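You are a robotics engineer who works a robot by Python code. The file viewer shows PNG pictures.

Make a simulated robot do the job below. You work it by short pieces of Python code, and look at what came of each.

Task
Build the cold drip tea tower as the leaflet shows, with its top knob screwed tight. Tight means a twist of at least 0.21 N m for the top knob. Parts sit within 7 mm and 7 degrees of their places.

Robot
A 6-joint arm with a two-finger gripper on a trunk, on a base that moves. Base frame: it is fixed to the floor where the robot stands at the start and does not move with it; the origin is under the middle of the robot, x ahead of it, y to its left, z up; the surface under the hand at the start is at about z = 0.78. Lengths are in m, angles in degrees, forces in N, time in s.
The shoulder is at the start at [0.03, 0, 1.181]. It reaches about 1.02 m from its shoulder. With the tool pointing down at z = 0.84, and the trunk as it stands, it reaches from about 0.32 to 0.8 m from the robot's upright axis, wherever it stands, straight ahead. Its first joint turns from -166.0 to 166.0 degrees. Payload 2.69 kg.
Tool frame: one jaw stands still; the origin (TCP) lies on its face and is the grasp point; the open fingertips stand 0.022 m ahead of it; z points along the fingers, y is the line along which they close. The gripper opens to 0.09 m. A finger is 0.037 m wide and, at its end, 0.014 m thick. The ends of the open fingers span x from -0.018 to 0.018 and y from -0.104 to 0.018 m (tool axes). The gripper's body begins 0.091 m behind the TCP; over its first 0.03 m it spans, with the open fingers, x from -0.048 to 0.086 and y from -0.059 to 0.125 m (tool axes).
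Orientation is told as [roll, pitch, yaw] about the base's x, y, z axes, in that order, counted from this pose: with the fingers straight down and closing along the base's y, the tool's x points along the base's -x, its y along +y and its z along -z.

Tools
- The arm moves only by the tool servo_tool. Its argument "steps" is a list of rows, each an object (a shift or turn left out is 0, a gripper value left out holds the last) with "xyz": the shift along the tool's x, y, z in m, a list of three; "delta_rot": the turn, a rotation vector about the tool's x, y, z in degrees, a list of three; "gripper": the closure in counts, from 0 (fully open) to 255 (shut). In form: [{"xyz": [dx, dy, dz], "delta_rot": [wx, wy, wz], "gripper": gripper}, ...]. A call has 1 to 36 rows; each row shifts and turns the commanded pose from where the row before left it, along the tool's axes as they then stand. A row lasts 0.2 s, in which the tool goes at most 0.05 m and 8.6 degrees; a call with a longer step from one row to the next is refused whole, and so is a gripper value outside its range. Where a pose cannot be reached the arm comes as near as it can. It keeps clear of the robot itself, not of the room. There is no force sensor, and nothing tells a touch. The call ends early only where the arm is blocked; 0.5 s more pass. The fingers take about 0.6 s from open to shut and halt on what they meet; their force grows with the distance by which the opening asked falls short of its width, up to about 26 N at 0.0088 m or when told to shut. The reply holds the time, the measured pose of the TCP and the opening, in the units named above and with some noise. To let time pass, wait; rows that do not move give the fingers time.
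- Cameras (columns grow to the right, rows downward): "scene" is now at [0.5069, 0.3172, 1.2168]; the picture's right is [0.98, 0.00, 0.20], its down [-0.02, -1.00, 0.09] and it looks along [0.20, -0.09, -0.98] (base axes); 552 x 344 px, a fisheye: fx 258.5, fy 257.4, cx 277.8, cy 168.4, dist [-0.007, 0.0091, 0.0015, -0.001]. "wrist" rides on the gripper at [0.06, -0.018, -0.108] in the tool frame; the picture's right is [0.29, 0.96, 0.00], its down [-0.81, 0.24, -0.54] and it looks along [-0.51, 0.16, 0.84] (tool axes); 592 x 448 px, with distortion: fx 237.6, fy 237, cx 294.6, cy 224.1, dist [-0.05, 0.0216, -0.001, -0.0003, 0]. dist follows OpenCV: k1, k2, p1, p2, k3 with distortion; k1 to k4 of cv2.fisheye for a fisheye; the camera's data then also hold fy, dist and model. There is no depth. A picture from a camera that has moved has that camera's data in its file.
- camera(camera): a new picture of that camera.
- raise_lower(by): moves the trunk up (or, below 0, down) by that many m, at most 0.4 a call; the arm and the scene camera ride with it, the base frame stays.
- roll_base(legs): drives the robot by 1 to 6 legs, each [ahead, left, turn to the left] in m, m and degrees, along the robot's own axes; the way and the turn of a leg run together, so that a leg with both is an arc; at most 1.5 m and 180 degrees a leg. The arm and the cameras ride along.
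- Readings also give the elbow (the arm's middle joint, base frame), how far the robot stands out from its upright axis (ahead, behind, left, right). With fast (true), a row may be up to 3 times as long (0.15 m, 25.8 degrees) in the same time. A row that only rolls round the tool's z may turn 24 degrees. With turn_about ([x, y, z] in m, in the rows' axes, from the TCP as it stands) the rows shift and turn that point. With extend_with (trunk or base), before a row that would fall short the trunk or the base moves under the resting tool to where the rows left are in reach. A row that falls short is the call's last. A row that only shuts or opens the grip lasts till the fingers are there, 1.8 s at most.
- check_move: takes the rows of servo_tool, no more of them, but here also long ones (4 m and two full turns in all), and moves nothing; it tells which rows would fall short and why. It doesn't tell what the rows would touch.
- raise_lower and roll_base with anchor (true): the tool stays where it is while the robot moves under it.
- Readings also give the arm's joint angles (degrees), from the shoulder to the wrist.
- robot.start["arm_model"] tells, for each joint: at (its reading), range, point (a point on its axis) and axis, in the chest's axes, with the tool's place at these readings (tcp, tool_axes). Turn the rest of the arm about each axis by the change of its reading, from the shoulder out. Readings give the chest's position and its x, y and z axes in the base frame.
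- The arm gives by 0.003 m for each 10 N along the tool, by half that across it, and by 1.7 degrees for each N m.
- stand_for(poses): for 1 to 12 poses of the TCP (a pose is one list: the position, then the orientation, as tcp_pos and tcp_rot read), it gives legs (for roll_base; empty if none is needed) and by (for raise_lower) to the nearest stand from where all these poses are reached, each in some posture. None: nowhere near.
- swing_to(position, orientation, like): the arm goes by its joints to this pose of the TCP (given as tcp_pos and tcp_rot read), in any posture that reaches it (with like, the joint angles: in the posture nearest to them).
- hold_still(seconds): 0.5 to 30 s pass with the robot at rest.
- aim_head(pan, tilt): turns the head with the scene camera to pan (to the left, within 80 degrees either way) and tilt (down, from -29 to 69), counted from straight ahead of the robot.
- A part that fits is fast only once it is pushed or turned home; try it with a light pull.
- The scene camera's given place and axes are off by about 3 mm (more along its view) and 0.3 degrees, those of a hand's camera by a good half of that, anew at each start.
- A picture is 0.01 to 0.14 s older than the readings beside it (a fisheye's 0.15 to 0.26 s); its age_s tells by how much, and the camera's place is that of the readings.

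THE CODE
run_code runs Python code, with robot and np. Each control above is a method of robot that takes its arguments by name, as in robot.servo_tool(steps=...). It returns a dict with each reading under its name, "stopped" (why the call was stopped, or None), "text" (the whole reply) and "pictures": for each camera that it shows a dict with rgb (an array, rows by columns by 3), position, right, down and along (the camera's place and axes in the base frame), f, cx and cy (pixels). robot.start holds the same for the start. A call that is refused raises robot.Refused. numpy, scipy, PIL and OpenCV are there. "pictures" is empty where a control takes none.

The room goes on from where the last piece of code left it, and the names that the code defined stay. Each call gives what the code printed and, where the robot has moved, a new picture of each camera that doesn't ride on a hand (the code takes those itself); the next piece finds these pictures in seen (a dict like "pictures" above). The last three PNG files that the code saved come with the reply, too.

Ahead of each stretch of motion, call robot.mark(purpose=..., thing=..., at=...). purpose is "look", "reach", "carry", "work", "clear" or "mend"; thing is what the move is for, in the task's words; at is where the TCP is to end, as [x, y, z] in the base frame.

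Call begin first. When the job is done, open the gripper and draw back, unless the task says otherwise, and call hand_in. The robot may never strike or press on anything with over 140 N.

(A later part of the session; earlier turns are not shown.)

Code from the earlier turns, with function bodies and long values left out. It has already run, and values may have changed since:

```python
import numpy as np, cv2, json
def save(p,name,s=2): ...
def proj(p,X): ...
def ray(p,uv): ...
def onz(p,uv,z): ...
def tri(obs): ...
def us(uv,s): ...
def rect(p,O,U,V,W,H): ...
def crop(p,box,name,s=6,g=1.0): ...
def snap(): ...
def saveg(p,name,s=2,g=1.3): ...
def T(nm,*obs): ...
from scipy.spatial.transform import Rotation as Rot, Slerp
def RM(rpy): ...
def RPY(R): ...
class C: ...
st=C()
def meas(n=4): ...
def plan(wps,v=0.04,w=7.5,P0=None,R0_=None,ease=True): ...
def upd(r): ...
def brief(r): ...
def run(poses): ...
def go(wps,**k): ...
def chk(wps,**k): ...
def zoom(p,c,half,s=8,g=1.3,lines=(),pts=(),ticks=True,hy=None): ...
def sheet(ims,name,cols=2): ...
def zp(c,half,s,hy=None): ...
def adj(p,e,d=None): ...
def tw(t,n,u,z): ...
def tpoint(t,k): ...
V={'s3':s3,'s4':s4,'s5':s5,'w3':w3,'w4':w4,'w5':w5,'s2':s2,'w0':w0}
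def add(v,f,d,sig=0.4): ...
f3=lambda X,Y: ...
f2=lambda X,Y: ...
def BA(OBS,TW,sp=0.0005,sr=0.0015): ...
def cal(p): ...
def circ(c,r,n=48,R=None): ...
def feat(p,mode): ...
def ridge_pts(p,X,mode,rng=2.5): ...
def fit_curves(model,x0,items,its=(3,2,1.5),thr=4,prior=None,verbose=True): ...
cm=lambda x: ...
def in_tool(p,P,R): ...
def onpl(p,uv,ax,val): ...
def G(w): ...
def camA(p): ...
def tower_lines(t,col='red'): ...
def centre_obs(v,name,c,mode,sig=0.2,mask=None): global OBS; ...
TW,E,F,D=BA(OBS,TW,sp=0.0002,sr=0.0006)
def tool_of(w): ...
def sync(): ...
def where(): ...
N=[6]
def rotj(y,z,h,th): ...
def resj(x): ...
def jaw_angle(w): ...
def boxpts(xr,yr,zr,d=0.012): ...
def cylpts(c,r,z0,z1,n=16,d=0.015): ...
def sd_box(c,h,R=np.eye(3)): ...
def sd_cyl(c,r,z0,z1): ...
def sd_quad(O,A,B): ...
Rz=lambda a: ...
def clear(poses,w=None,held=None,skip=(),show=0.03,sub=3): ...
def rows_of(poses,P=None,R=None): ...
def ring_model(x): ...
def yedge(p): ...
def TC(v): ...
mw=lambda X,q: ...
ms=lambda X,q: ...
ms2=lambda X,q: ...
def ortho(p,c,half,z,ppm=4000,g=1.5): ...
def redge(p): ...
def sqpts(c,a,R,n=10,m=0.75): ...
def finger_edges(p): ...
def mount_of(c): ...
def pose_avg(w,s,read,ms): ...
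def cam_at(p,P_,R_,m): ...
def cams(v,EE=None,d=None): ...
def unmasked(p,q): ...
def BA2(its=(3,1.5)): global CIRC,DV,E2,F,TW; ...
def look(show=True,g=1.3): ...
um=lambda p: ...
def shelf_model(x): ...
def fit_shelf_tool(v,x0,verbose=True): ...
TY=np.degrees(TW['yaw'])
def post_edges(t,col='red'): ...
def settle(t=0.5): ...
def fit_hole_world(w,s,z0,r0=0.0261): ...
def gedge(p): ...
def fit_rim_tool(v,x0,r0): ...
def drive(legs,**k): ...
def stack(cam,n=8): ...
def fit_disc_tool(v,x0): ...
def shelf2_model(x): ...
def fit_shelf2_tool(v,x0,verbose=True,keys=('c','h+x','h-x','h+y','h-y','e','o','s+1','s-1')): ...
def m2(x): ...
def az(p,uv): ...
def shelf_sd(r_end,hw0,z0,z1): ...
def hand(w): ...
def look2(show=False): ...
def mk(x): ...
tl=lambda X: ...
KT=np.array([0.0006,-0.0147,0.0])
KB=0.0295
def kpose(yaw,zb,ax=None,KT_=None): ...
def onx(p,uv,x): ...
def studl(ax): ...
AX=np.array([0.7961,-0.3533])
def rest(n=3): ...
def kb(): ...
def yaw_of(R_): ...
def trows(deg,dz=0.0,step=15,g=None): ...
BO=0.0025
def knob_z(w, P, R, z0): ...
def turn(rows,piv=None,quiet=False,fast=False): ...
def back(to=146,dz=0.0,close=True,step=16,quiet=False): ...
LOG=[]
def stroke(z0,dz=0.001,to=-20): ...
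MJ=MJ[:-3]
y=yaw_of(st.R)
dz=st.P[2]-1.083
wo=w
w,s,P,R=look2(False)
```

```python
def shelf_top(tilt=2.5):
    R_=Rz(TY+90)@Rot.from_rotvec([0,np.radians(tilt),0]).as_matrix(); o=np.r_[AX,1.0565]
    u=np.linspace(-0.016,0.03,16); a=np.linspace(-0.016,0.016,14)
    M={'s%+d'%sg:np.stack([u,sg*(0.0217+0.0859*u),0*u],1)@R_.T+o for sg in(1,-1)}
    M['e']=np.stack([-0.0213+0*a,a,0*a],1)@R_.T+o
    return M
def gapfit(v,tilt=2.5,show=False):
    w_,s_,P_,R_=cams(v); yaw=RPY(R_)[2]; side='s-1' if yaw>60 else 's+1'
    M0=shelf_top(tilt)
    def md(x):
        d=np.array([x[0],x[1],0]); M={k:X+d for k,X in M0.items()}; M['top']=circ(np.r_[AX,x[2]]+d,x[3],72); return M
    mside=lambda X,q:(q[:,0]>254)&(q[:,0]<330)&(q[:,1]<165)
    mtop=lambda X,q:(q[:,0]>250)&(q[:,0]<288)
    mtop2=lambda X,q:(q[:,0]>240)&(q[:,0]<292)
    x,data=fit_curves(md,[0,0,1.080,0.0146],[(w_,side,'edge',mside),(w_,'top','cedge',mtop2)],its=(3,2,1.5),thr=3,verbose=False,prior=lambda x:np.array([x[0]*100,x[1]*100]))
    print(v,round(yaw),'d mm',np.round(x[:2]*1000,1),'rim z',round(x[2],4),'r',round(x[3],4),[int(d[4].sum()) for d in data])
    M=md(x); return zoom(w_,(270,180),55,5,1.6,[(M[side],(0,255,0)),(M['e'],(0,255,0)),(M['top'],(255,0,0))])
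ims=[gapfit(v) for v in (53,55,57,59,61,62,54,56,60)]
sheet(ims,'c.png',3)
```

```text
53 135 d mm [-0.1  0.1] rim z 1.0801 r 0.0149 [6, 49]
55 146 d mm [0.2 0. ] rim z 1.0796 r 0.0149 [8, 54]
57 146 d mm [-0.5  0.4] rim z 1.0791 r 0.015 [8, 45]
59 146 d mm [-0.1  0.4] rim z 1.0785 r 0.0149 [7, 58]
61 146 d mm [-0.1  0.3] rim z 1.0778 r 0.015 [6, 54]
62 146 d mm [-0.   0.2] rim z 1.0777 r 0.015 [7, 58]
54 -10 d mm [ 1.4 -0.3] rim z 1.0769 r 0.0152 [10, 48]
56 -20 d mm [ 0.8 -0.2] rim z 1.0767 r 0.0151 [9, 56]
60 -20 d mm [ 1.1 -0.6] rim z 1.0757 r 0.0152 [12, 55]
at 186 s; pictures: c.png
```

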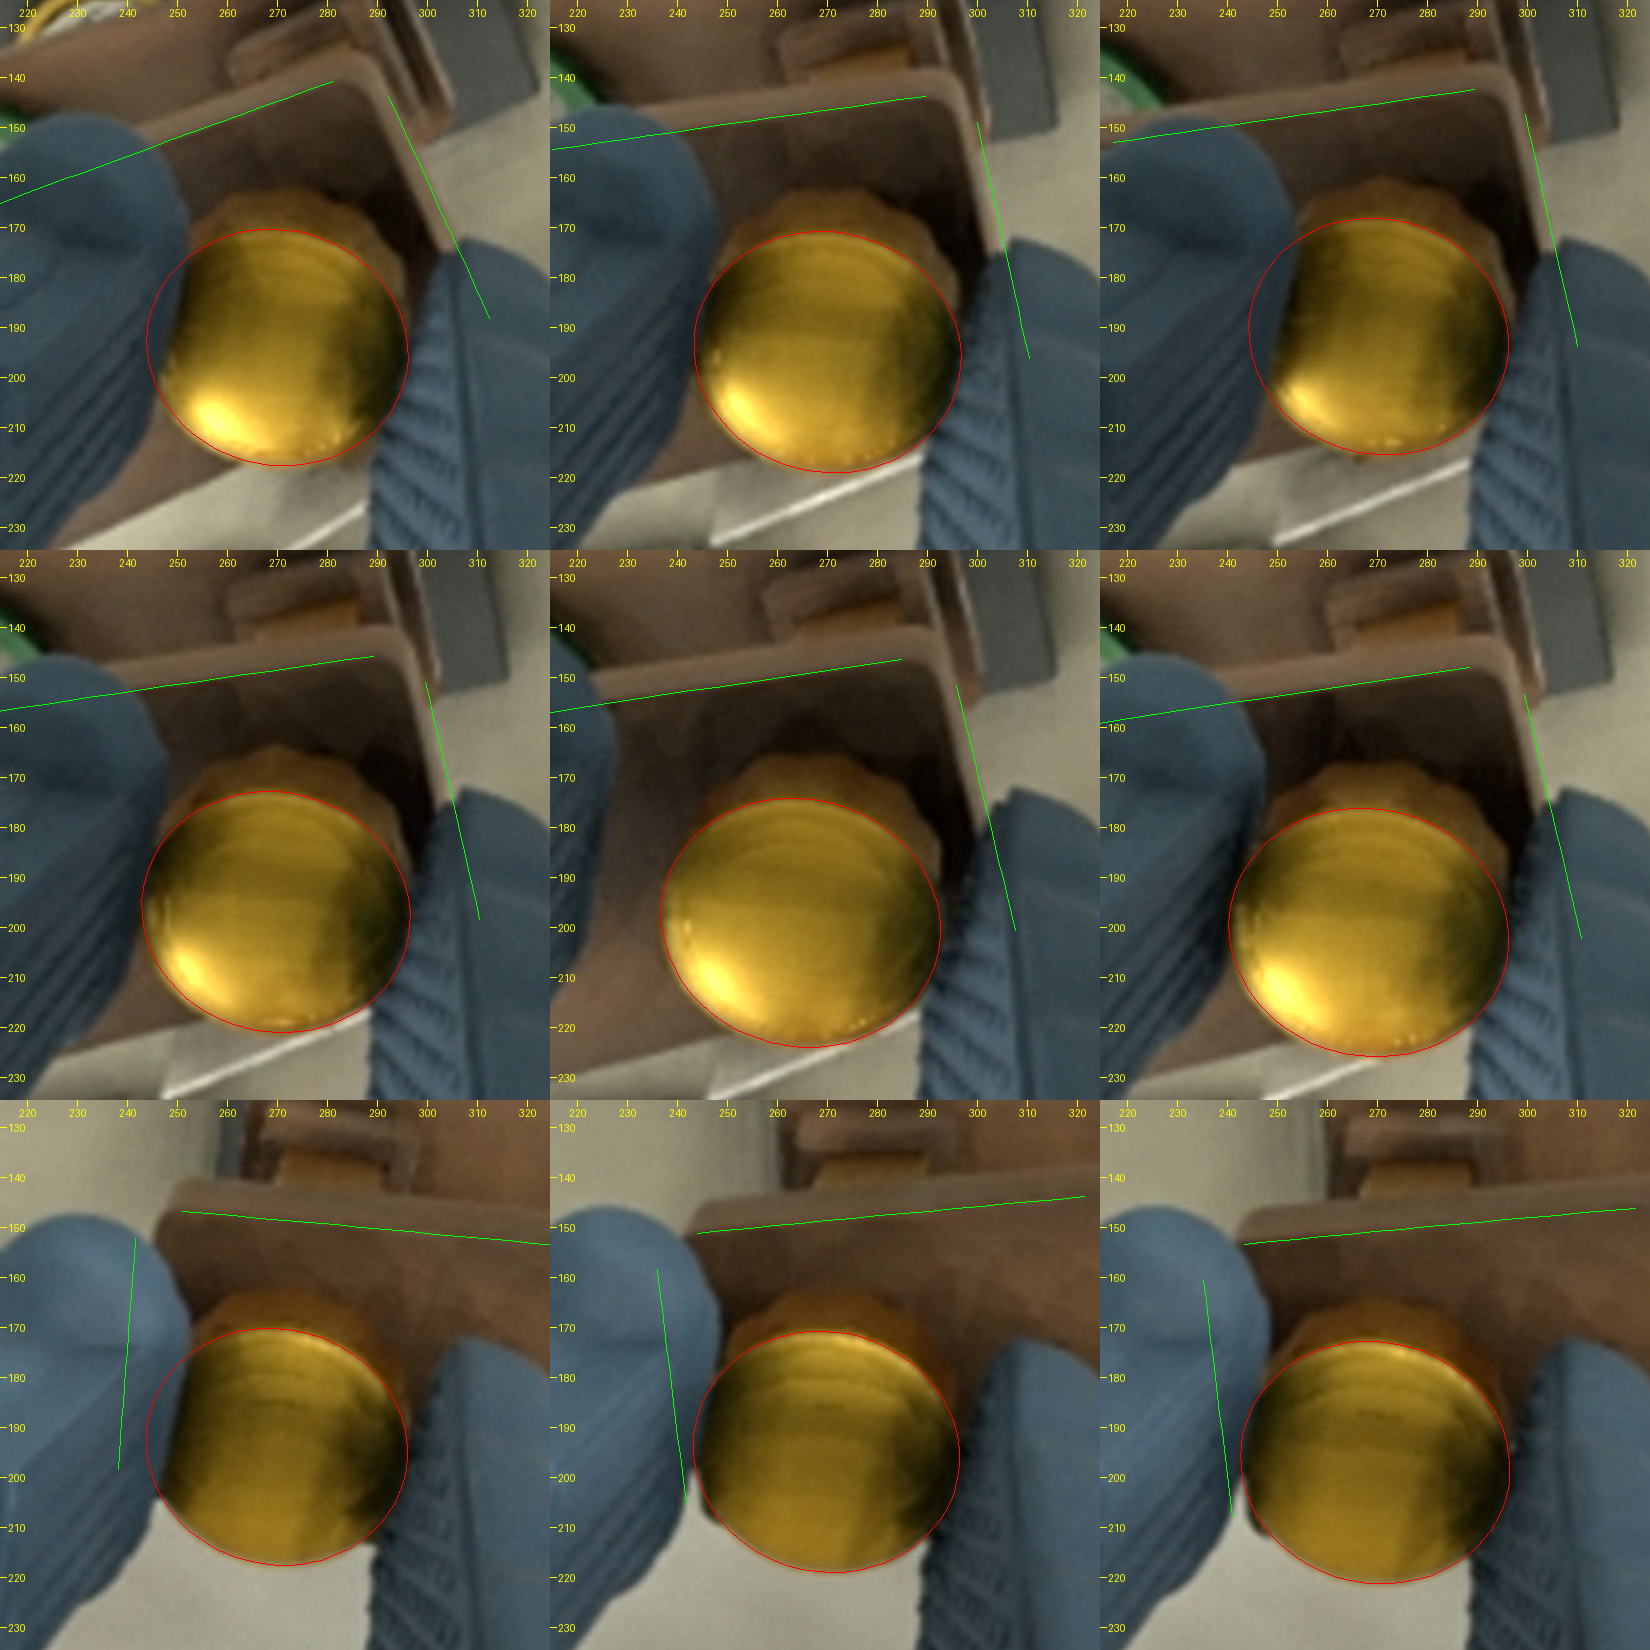

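```python
def ringfit(v,show=False):
    w_,s_,P_,R_=cams(v)
    def md(x): return {'c':circ(x[:3],0.0191,60,Rot.from_rotvec([-x[3],0,0]).as_matrix()),'o':circ(x[:3],0.0288,60,Rot.from_rotvec([-x[3],0,0]).as_matrix())}
    up=lambda X,q:X[:,1]>-0.272
    x,d=fit_curves(md,[0.802,-0.2688,1.053,0.04],[(s_,'c','edge'),(s_,'o','cedge',up)],its=(5,3,1.5),thr=3,verbose=False,prior=lambda x:np.array([(x[3]-(1.0565-x[2])/0.085)*300]))
    print(' ring',v,x[:3],'tilt',round(np.degrees((1.0565-x[2])/0.085),2))
    if show: return zoom(s_,proj(s_,x[:3])[0],75,4,1.5,[(md(x)['c'],(0,255,0)),(md(x)['o'],(0,255,0))])
    return x
def fwd(to=-20,dz=0.0006):
    turn(trows(yaw_of(st.R)-to,dz,12),fast=True,quiet=True); lag=st.r['tcp_rot'][2]-to
    out=look2(False); print('  fwd: w',st.w,'z',st.mP[2],'lag',round(lag,2),'t',st.r['t']); ringfit(N[0]); return lag
def rew(z0):
    y=yaw_of(st.R)
    turn([{'gripper':142},{'xyz':[0,BO,0]}]+trows(-(146-y),0,16)+[{'xyz':[0,-BO,st.P[2]-z0]},{'gripper':255}],KT-[0,BO,0],fast=True,quiet=True)
    look2(False); gapfit(N[0]); ok=st.w>0.028 and st.mP[2]-st.P[2]<0.002
    print('  rew: w',st.w,'z',st.mP[2],ok); return ok
for v in(54,56,60): ringfit(v)
lag=fwd()
for i in range(3):
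    if lag>0.55 or not rew(1.0825): break
    lag=fwd()
sheet([ringfit(60,True),ringfit(N[0],True),zoom(V['w%d'%(N[0]-1)],(270,185),50,6,1.6)],'c.png',3)
```

```text
ring 54 [ 0.8018 -0.268   1.0527] tilt 2.59
 ring 56 [ 0.8025 -0.2695  1.0538] tilt 1.85
 ring 60 [ 0.8017 -0.2691  1.0519] tilt 3.11
view 63 pose [ 0.8021 -0.3398  1.0825] [  0.13   0.23 -20.5 ] pose-cmd mm [0.8 2.6 0.1] deg [ 0.2   0.18 -0.5 ]
  fwd: w 0.0289 z 1.0824 lag -0.5 t 189.1
 ring 63 [ 0.8025 -0.2674  1.0567] tilt -0.13
view 64 pose [ 0.7865 -0.3645  1.0849] [  0.36  -0.25 146.17] pose-cmd mm [-0.5  3.3  2.4] deg [-0.15  0.41  0.17]
64 146 d mm [ 0.  -0.1] rim z 1.077 r 0.015 [7, 53]
  rew: w 0.0289 z 1.0844 True
view 65 pose [ 0.8031 -0.3404  1.0843] [ -0.02   0.08 -19.67] pose-cmd mm [1.8 2.  2.4] deg [0.01 0.08 0.33]
  fwd: w 0.0283 z 1.0837 lag 0.3 t 195.8
 ring 65 [ 0.8044 -0.268   1.052 ] tilt 3.0
view 66 pose [ 0.7869 -0.3646  1.0854] [  0.38   0.14 145.91] pose-cmd mm [-0.1  3.3  2.9] deg [-0.4   0.1  -0.09]
66 146 d mm [ 0.3 -0.3] rim z 1.078 r 0.0144 [7, 33]
  rew: w 0.0291 z 1.0851 False
 ring 60 [ 0.8017 -0.2691  1.0519] tilt 3.11
 ring 66 [ 0.802  -0.2688  1.0531] tilt 2.29
at 200 s; pictures: scene, c.png
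```

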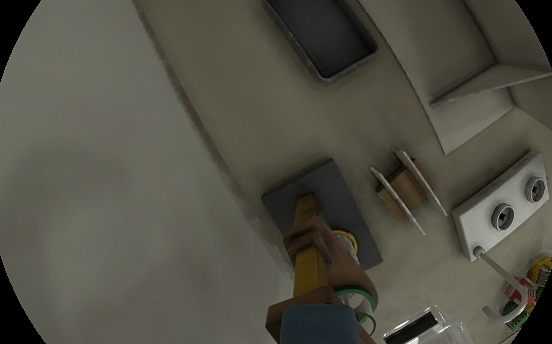

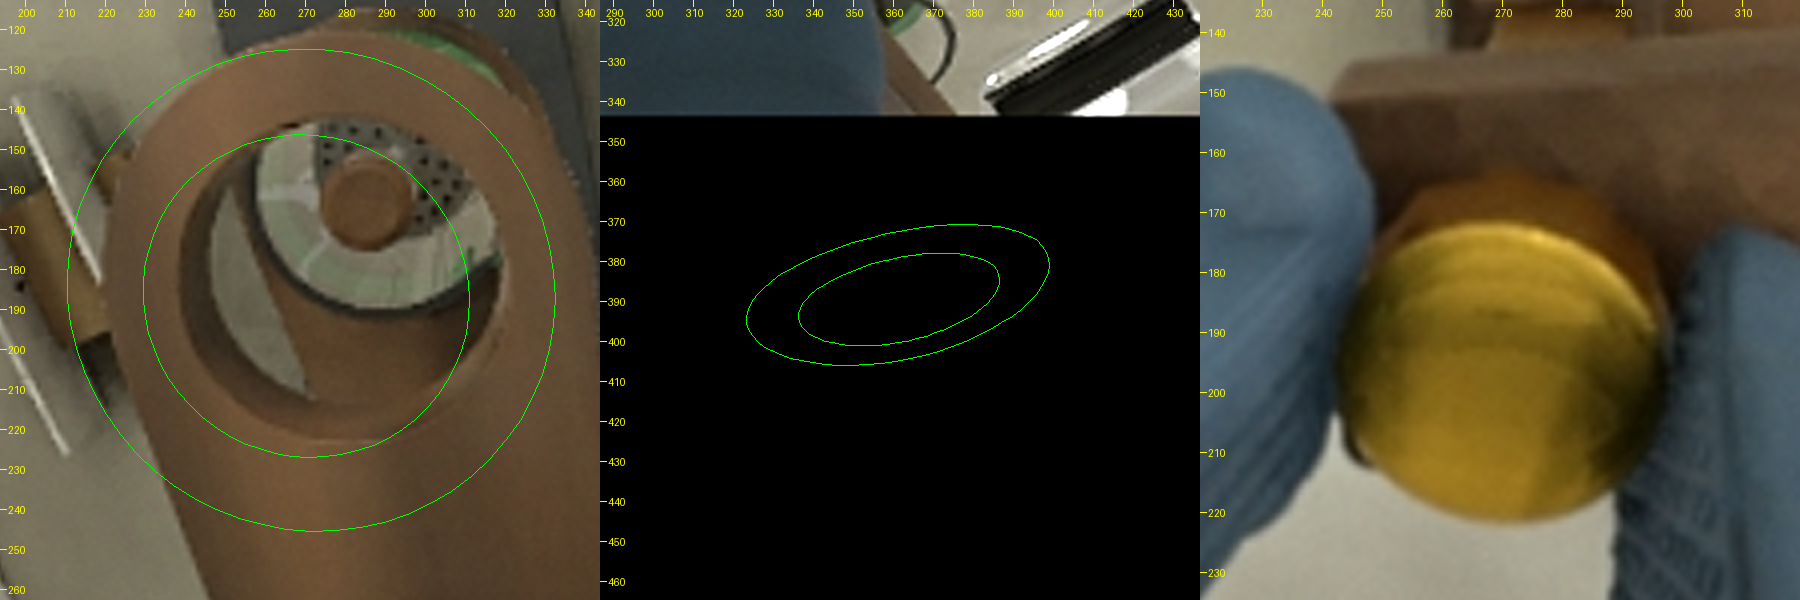

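```python
print(TW)
def s2l(x=None):
    M=m2(np.r_[AX,1.0565,np.radians(-2.5),0,0] if x is None else x); return [(M[k],(255,255,0)) for k in('c','o','s+1','s-1','e')]
ims=[]
for v in(54,60,65):
    w_,s_,P_,R_=cams(v); L=tower_lines(TW)+s2l()
    ims.append(zoom(w_,(340,150),105,3,1.5,L,hy=90))
for v in(54,60,65):
    w_,s_,P_,R_=cams(v); L=tower_lines(TW)+s2l()
    ims.append(zoom(s_,(290,170),105,3,1.5,L,hy=90))
sheet(ims,'c.png',3)
```

```text
{'x': np.float64(0.7957783362431804), 'y': np.float64(-0.3524252957937568), 'yaw': np.float64(-0.06475613930888165), 'zt': np.float64(0.7828305921027005), 'zb': np.float64(0.8054225147294948), 'u0': np.float64(-0.03908334490723552), 'u1': np.float64(0.14885838384353545), 'hw': np.float64(0.058742200560087325), 'd': np.float64(0.08453531056168424), 'zr': np.float64(0.812052161129932), 'a1': np.float64(0.012263374279757057), 'a2': np.float64(0.008762988071319077), 'a3': np.float64(0.005418011017756679), 'z1': np.float64(0.929638854732298), 'z2': np.float64(1.0414280999428103), 'z3': np.float64(1.0565853275074921), 'z4': np.float64(1.068690716562749)}
at 200 s; pictures: c.png
```

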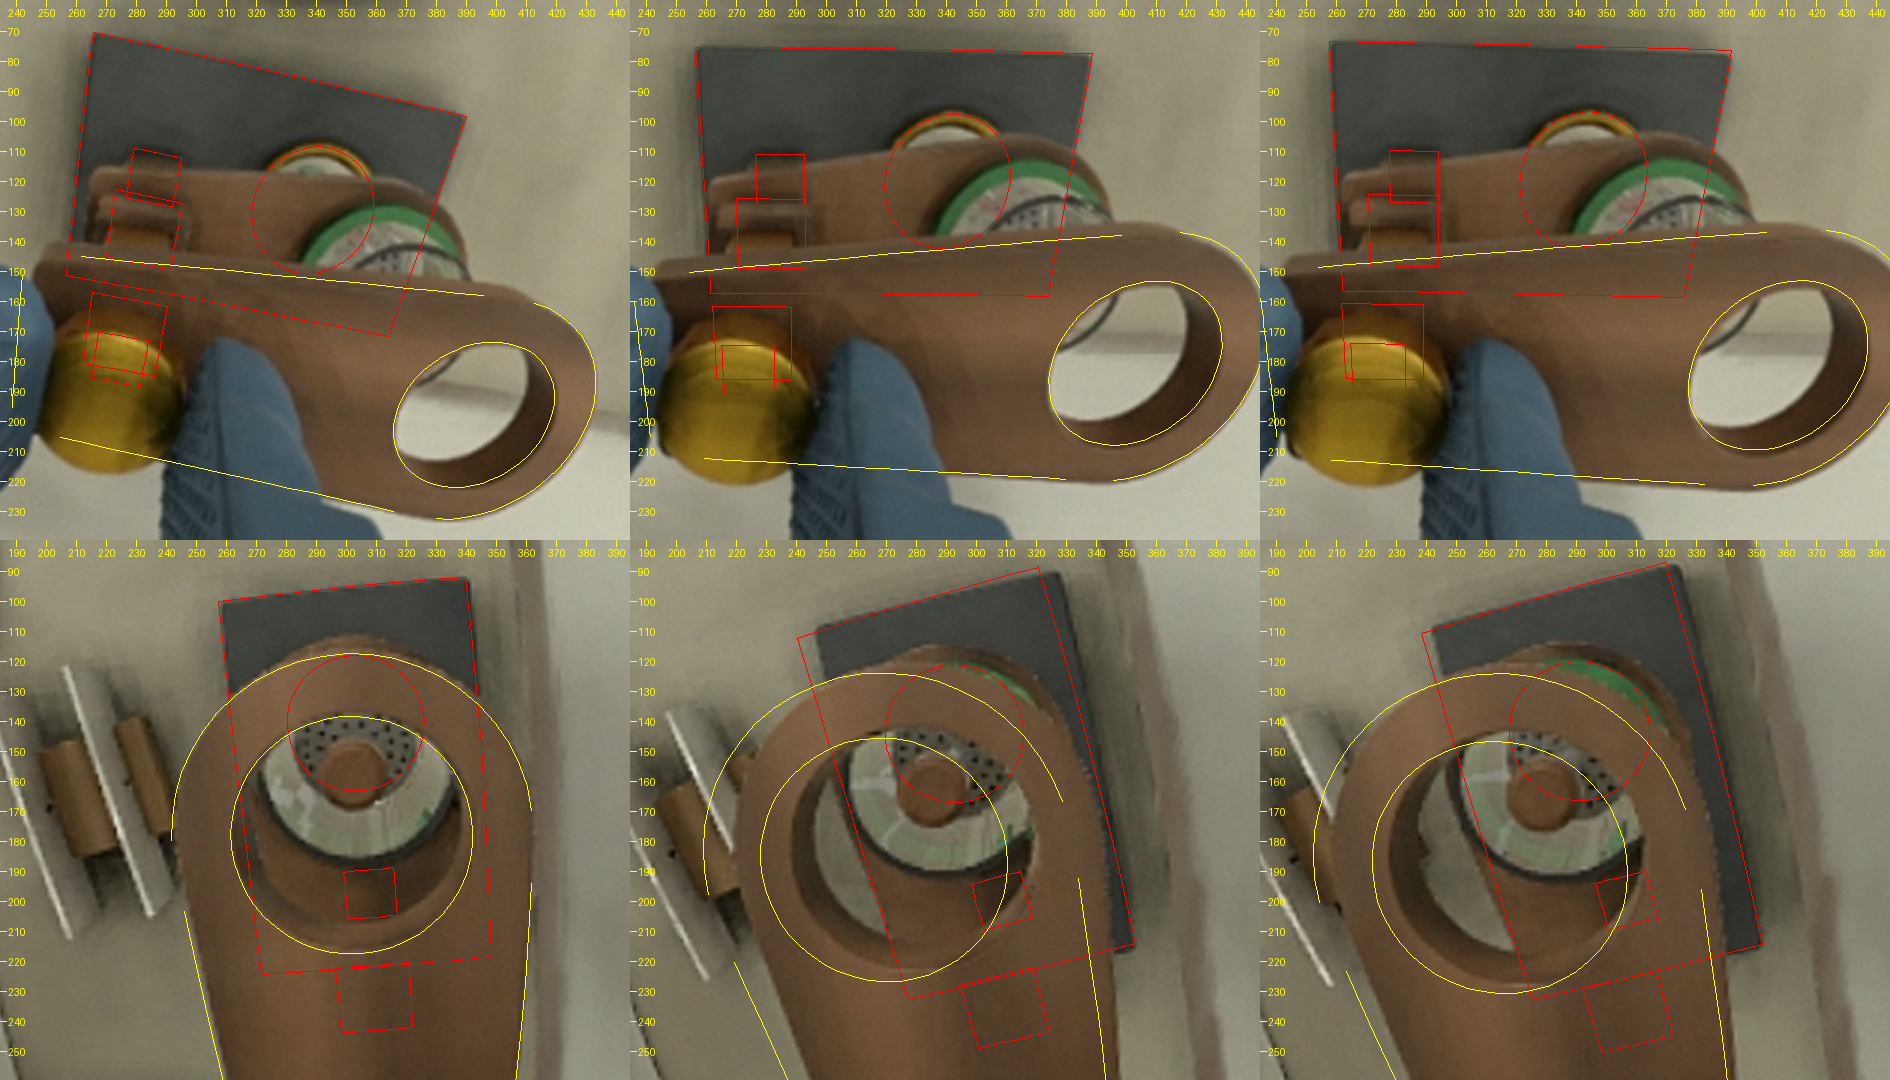

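```python
def ringfit(v,show=False):
    w_,s_,P_,R_=cams(v)
    def md(x):
        M=m2(np.r_[AX[0]+x[0],AX[1]+x[1],1.0565,-x[2],0,x[3]]); M['top']=circ([AX[0]+x[0],AX[1]+x[1],x[4]],0.015,72); return M
    mtop=lambda X,q:(q[:,0]>240)&(q[:,0]<292)
    x,d=fit_curves(md,[0,0,0.03,0,1.076],[(w_,'c','cedge'),(w_,'o','cedge'),(w_,'s+1','edge'),(w_,'s-1','cedge',lambda X,q:q[:,0]>345),(w_,'top','cedge',mtop)],its=(4,2.5,1.5),thr=3,verbose=False)
    print(' ring',v,'d',np.round(x[:2]*1000,1),'tilt',round(np.degrees(x[2]),2),'yaw',round(np.degrees(x[3]),2),'rim',round(x[4],4))
    if show: M=md(x); return zoom(w_,(345,180),110,4,1.5,[(M[k],(0,255,0)) for k in('c','o','s+1','s-1','top')],hy=60)
    return x
for v in(54,56,60,63,65): ringfit(v)
def rew(z0,over=0.001):
    y=yaw_of(st.R)
    turn([{'gripper':142},{'xyz':[0,BO,0]}]+trows(-(146-y),0,16)+[{'xyz':[0,-BO-over,st.P[2]-z0]}],KT-[0,BO,0],fast=True,quiet=True)
    a=st.mP-st.P; k0=kb()
    turn([{'gripper':255},{'xyz':[0,over,0]}],quiet=True)
    look2(False); gapfit(N[0]); ok=st.w>0.0278 and st.mP[2]-st.P[2]<0.004
    print('  rew: before',np.round(a*1000,1),k0[:2],'after',np.round((st.mP-st.P)*1000,1),kb()[:2],'w',st.w,'z',st.mP[2],ok); return ok
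lag=fwd()
if lag<0.55 and rew(1.0815): lag=fwd()
sheet([ringfit(65,True),ringfit(N[0],True)],'c.png',2)
```

```text
ring 54 d [ 0.8 -0. ] tilt 2.07 yaw 0.44 rim 1.0783
 ring 56 d [0.2 0.2] tilt 2.23 yaw 0.08 rim 1.078
 ring 60 d [ 0.3 -0.3] tilt 2.3 yaw -0.28 rim 1.0774
 ring 63 d [ 0.8 -0.1] tilt 2.32 yaw -0.39 rim 1.0766
 ring 65 d [ 0.3 -0.1] tilt 2.03 yaw -0.59 rim 1.0767
view 67 pose [ 0.8033 -0.341   1.0848] [  0.11   0.18 -20.15] pose-cmd mm [2.  1.4 2.9] deg [ 0.16  0.13 -0.15]
  fwd: w 0.0291 z 1.0847 lag -0.2 t 203.1
 ring 67 d [ 0.7 -0.9] tilt 1.99 yaw -0.61 rim 1.0762
view 68 pose [ 0.7872 -0.3653  1.0831] [  0.42  -0.38 145.49] pose-cmd mm [0.3 2.6 1.6] deg [-0.14  0.55 -0.5 ]
68 145 d mm [-0.2 -0.3] rim z 1.0787 r 0.0135 [7, 51]
  rew: before [-1.2  0.9  1.1] [ 0.7949 -0.3544] after [-0.3  1.9  1.1] [ 0.7952 -0.3543] w 0.0284 z 1.0826 True
view 69 pose [ 0.8017 -0.3406  1.0828] [ -0.15   0.07 -20.5 ] pose-cmd mm [0.4 1.8 1.9] deg [-0.11  0.12 -0.5 ]
  fwd: w 0.0288 z 1.0823 lag -0.6 t 211.6
 ring 69 d [-0.1 -0.6] tilt 1.45 yaw -0.82 rim 1.0757
 ring 65 d [ 0.3 -0.1] tilt 2.03 yaw -0.59 rim 1.0767
 ring 69 d [-0.1 -0.6] tilt 1.45 yaw -0.82 rim 1.0757
at 212 s; pictures: scene, c.png
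```

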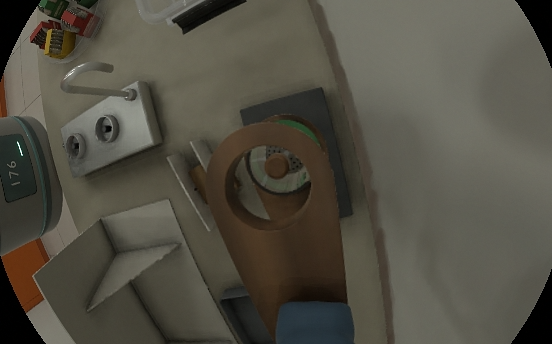

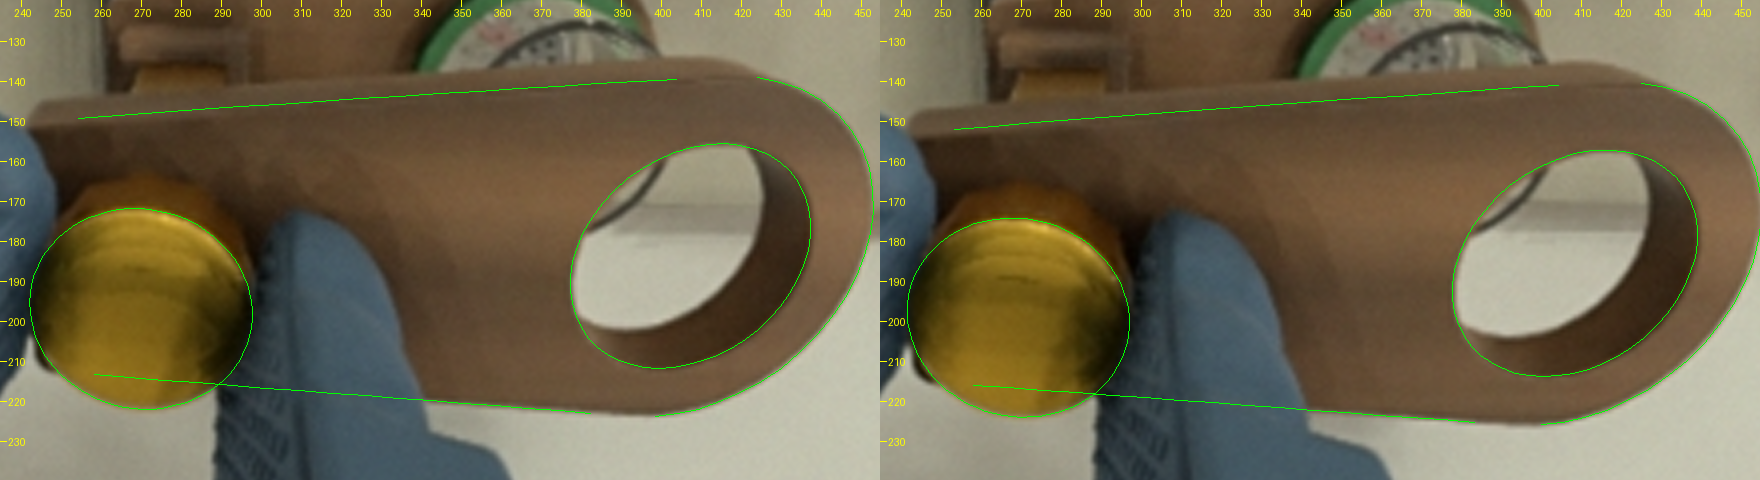

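```python
settle(); w,s,P,R=look2(False); ringfit(N[0])
def ringhead(v,show=False):
    w_,s_,P_,R_=cams(v)
    def md(x): return {'c':circ(x[:3],0.0191,60,Rot.from_rotvec([-x[3],0,0]).as_matrix()),'o':circ(x[:3],0.0288,60,Rot.from_rotvec([-x[3],0,0]).as_matrix())}
    up=lambda X,q:X[:,1]>-0.272
    x,d=fit_curves(md,[0.802,-0.2688,1.053,0.04],[(s_,'c','edge'),(s_,'o','cedge',up)],its=(5,3,1.5,1.5),thr=3,verbose=False,prior=lambda x:np.array([(x[3]-(1.0565-x[2])/0.085)*300]))
    print(' ring(head)',v,x[:3],'tilt',round(np.degrees((1.0565-x[2])/0.085),2),'cam z',s_['position'][2])
    return zoom(s_,proj(s_,x[:3])[0],75,6,1.5,[(md(x)['c'],(0,255,0)),(md(x)['o'],(0,255,0))])
sheet([ringhead(54),ringhead(N[0])],'c.png',2)
```

```text
t 212.1 tcp [0.8021, -0.3409, 1.0823] [-0.1, 0.1, -20.6] w 0.0288 J [19.4, 54.8, 0.0, 50.0, -0.2, 74.9, 0.8] out [0.797, 0.27, 0.27, 0.308] stopped None
   meas-cmd mm [0.8 1.5 1.4] deg [-0.06  0.13 -0.6 ]
view 70 pose [ 0.8017 -0.3405  1.0828] [ -0.14   0.08 -20.51] pose-cmd mm [0.4 1.8 1.9] deg [-0.11  0.12 -0.51]
 ring 70 d [-0.1 -0.6] tilt 1.49 yaw -0.79 rim 1.0757
 ring(head) 54 [ 0.8018 -0.268   1.0527] tilt 2.59 cam z 1.1712774127876748
 ring(head) 70 [ 0.8028 -0.2685  1.0526] tilt 2.6 cam z 1.159027987081874
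at 212 s; pictures: scene, c.png
```

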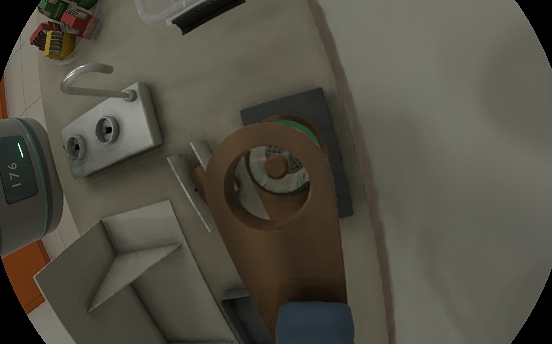

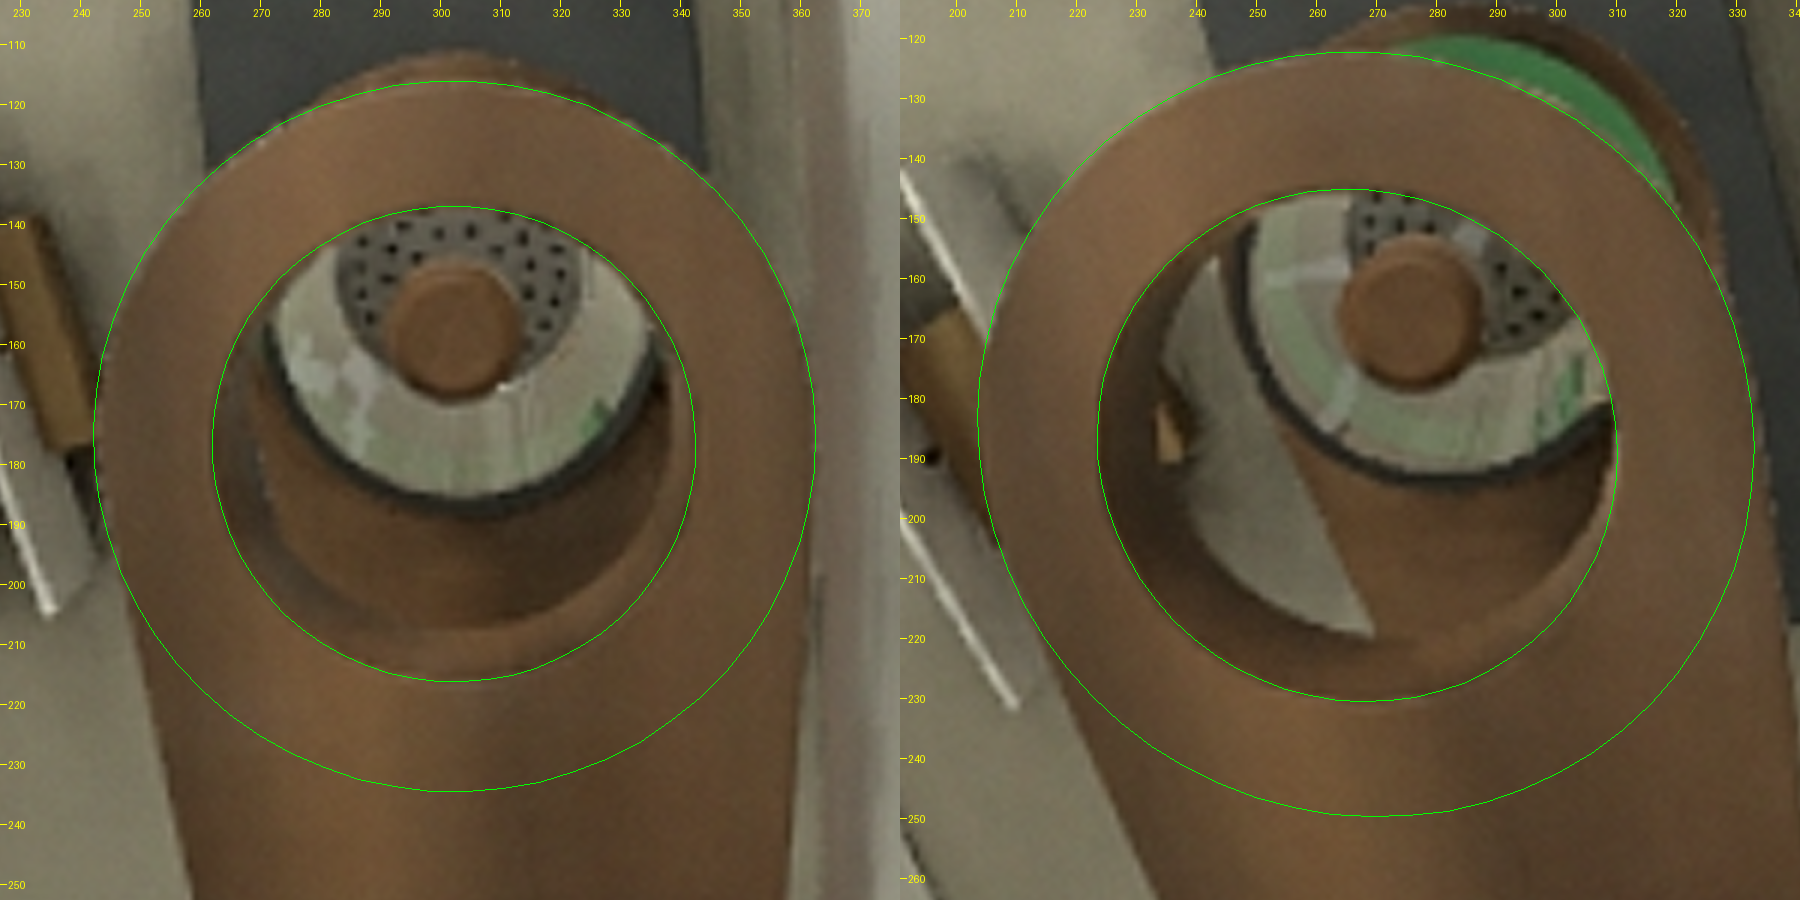

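```python
def jlag():
    J=st.r['joint angles']; return st.r['tcp_rot'][2]-(-(J[0]+J[6])+st.r['robot x, y, heading'][2]-J[4]*np.cos(np.radians(J[5])))
def fwd(to=-20,dz=0.0005):
    turn(trows(yaw_of(st.R)-to,dz,12),fast=True,quiet=True); lag=st.r['tcp_rot'][2]-to
    out=look2(False); print('  fwd: w',st.w,'z',st.mP[2],'lag',round(lag,2),'jlag',round(jlag(),2),'t',st.r['t']); x=ringfit(N[0]); return lag,np.degrees(x[2])
for i in range(3):
    if not rew(1.081): break
    lag,tl=fwd()
    if lag>0.55 or tl<1.1: break
sheet([ringfit(69,True),ringfit(N[0],True),zoom(V['w68'],(270,185),60,7,1.8,hy=45),zoom(V['w%d'%(N[0]-1)],(270,185),60,7,1.8,hy=45)],'c.png',2)
```

```text
view 71 pose [ 0.7871 -0.3654  1.0834] [  0.57   0.09 145.73] pose-cmd mm [0.1 2.4 2.4] deg [-0.52  0.25 -0.27]
71 146 d mm [-0.1 -0.5] rim z 1.0752 r 0.015 [7, 48]
  rew: before [-1.   1.1  2.6] [ 0.795  -0.3542] after [-0.4  2.3  2.6] [ 0.7952 -0.3541] w 0.0287 z 1.0836 True
view 72 pose [ 0.8019 -0.3402  1.0826] [  0.     0.29 -20.55] pose-cmd mm [0.6 2.2 2.1] deg [ 0.1   0.27 -0.55]
  fwd: w 0.029 z 1.0821 lag -0.5 jlag 0.1 t 219.9
 ring 72 d [-0.2 -0.4] tilt 0.4 yaw -1.42 rim 1.0744
 ring 69 d [-0.1 -0.6] tilt 1.45 yaw -0.82 rim 1.0757
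 ring 72 d [-0.2 -0.4] tilt 0.4 yaw -1.42 rim 1.0744
at 220 s; pictures: scene, c.png
```

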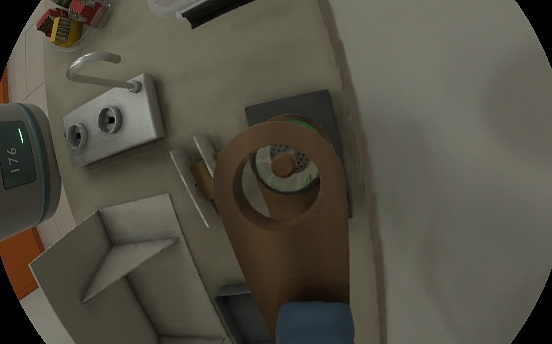

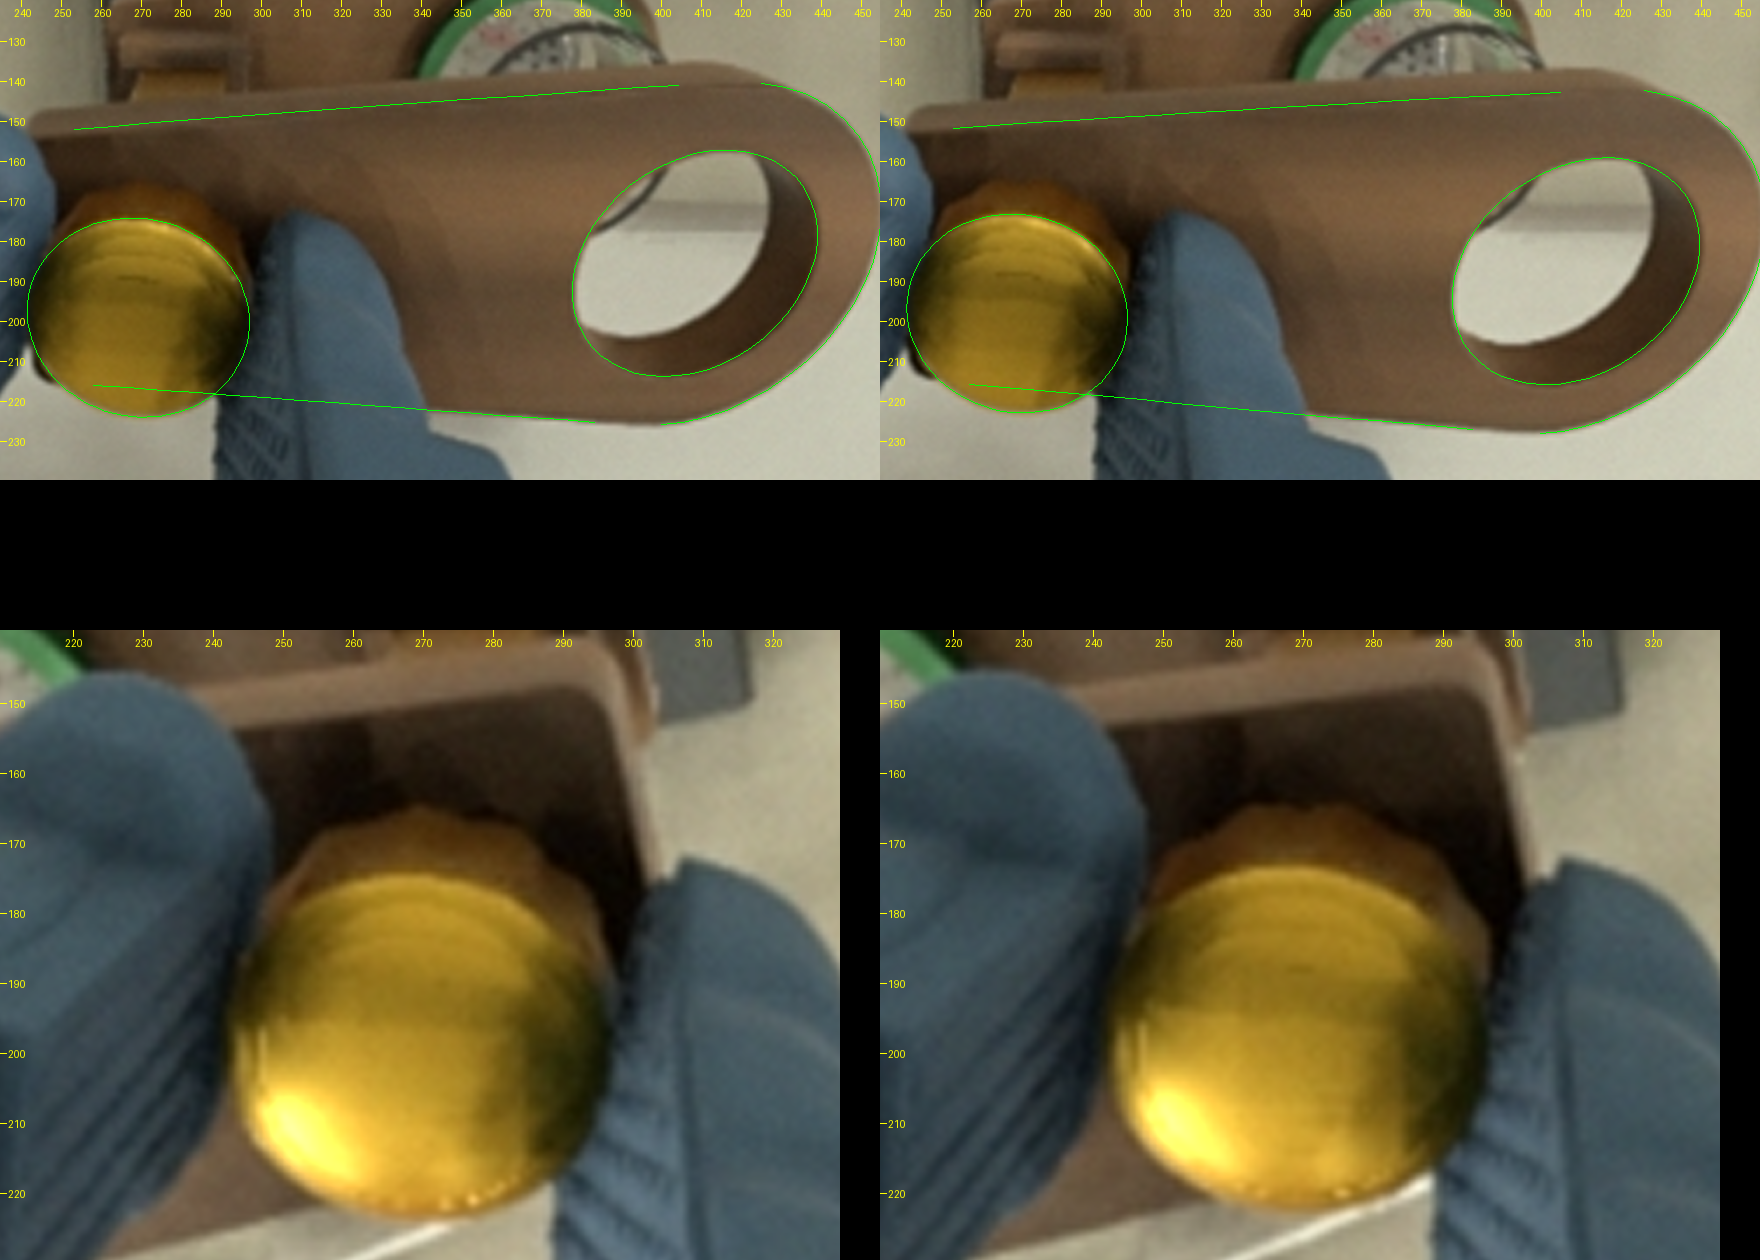

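```python
settle(); w,s,P,R=look2(False); ringfit(N[0]); print(jlag())
sheet([ringhead(70),ringhead(N[0]),zoom(s,(315,300),75,6,1.8,hy=44),zoom(w,(290,190),75,6,1.8,hy=50)],'c.png',2)
```

```text
t 220.4 tcp [0.8014, -0.3403, 1.0821] [0.0, 0.3, -20.5] w 0.029 J [19.5, 55.2, 0.0, 49.3, 0.0, 75.5, 0.7] out [0.798, 0.27, 0.27, 0.309] stopped None
   meas-cmd mm [0.1 2.1 1.6] deg [ 0.1   0.28 -0.5 ]
view 73 pose [ 0.8018 -0.3402  1.0826] [ -0.     0.29 -20.52] pose-cmd mm [0.5 2.2 2.1] deg [ 0.1   0.27 -0.52]
 ring 73 d [-0.3 -0.4] tilt 0.43 yaw -1.23 rim 1.0746
0.09999999999999787
 ring(head) 70 [ 0.8028 -0.2685  1.0526] tilt 2.6 cam z 1.159027987081874
 ring(head) 73 [ 0.803  -0.2686  1.0543] tilt 1.5 cam z 1.1590477441055616
at 220 s; pictures: scene, c.png
```

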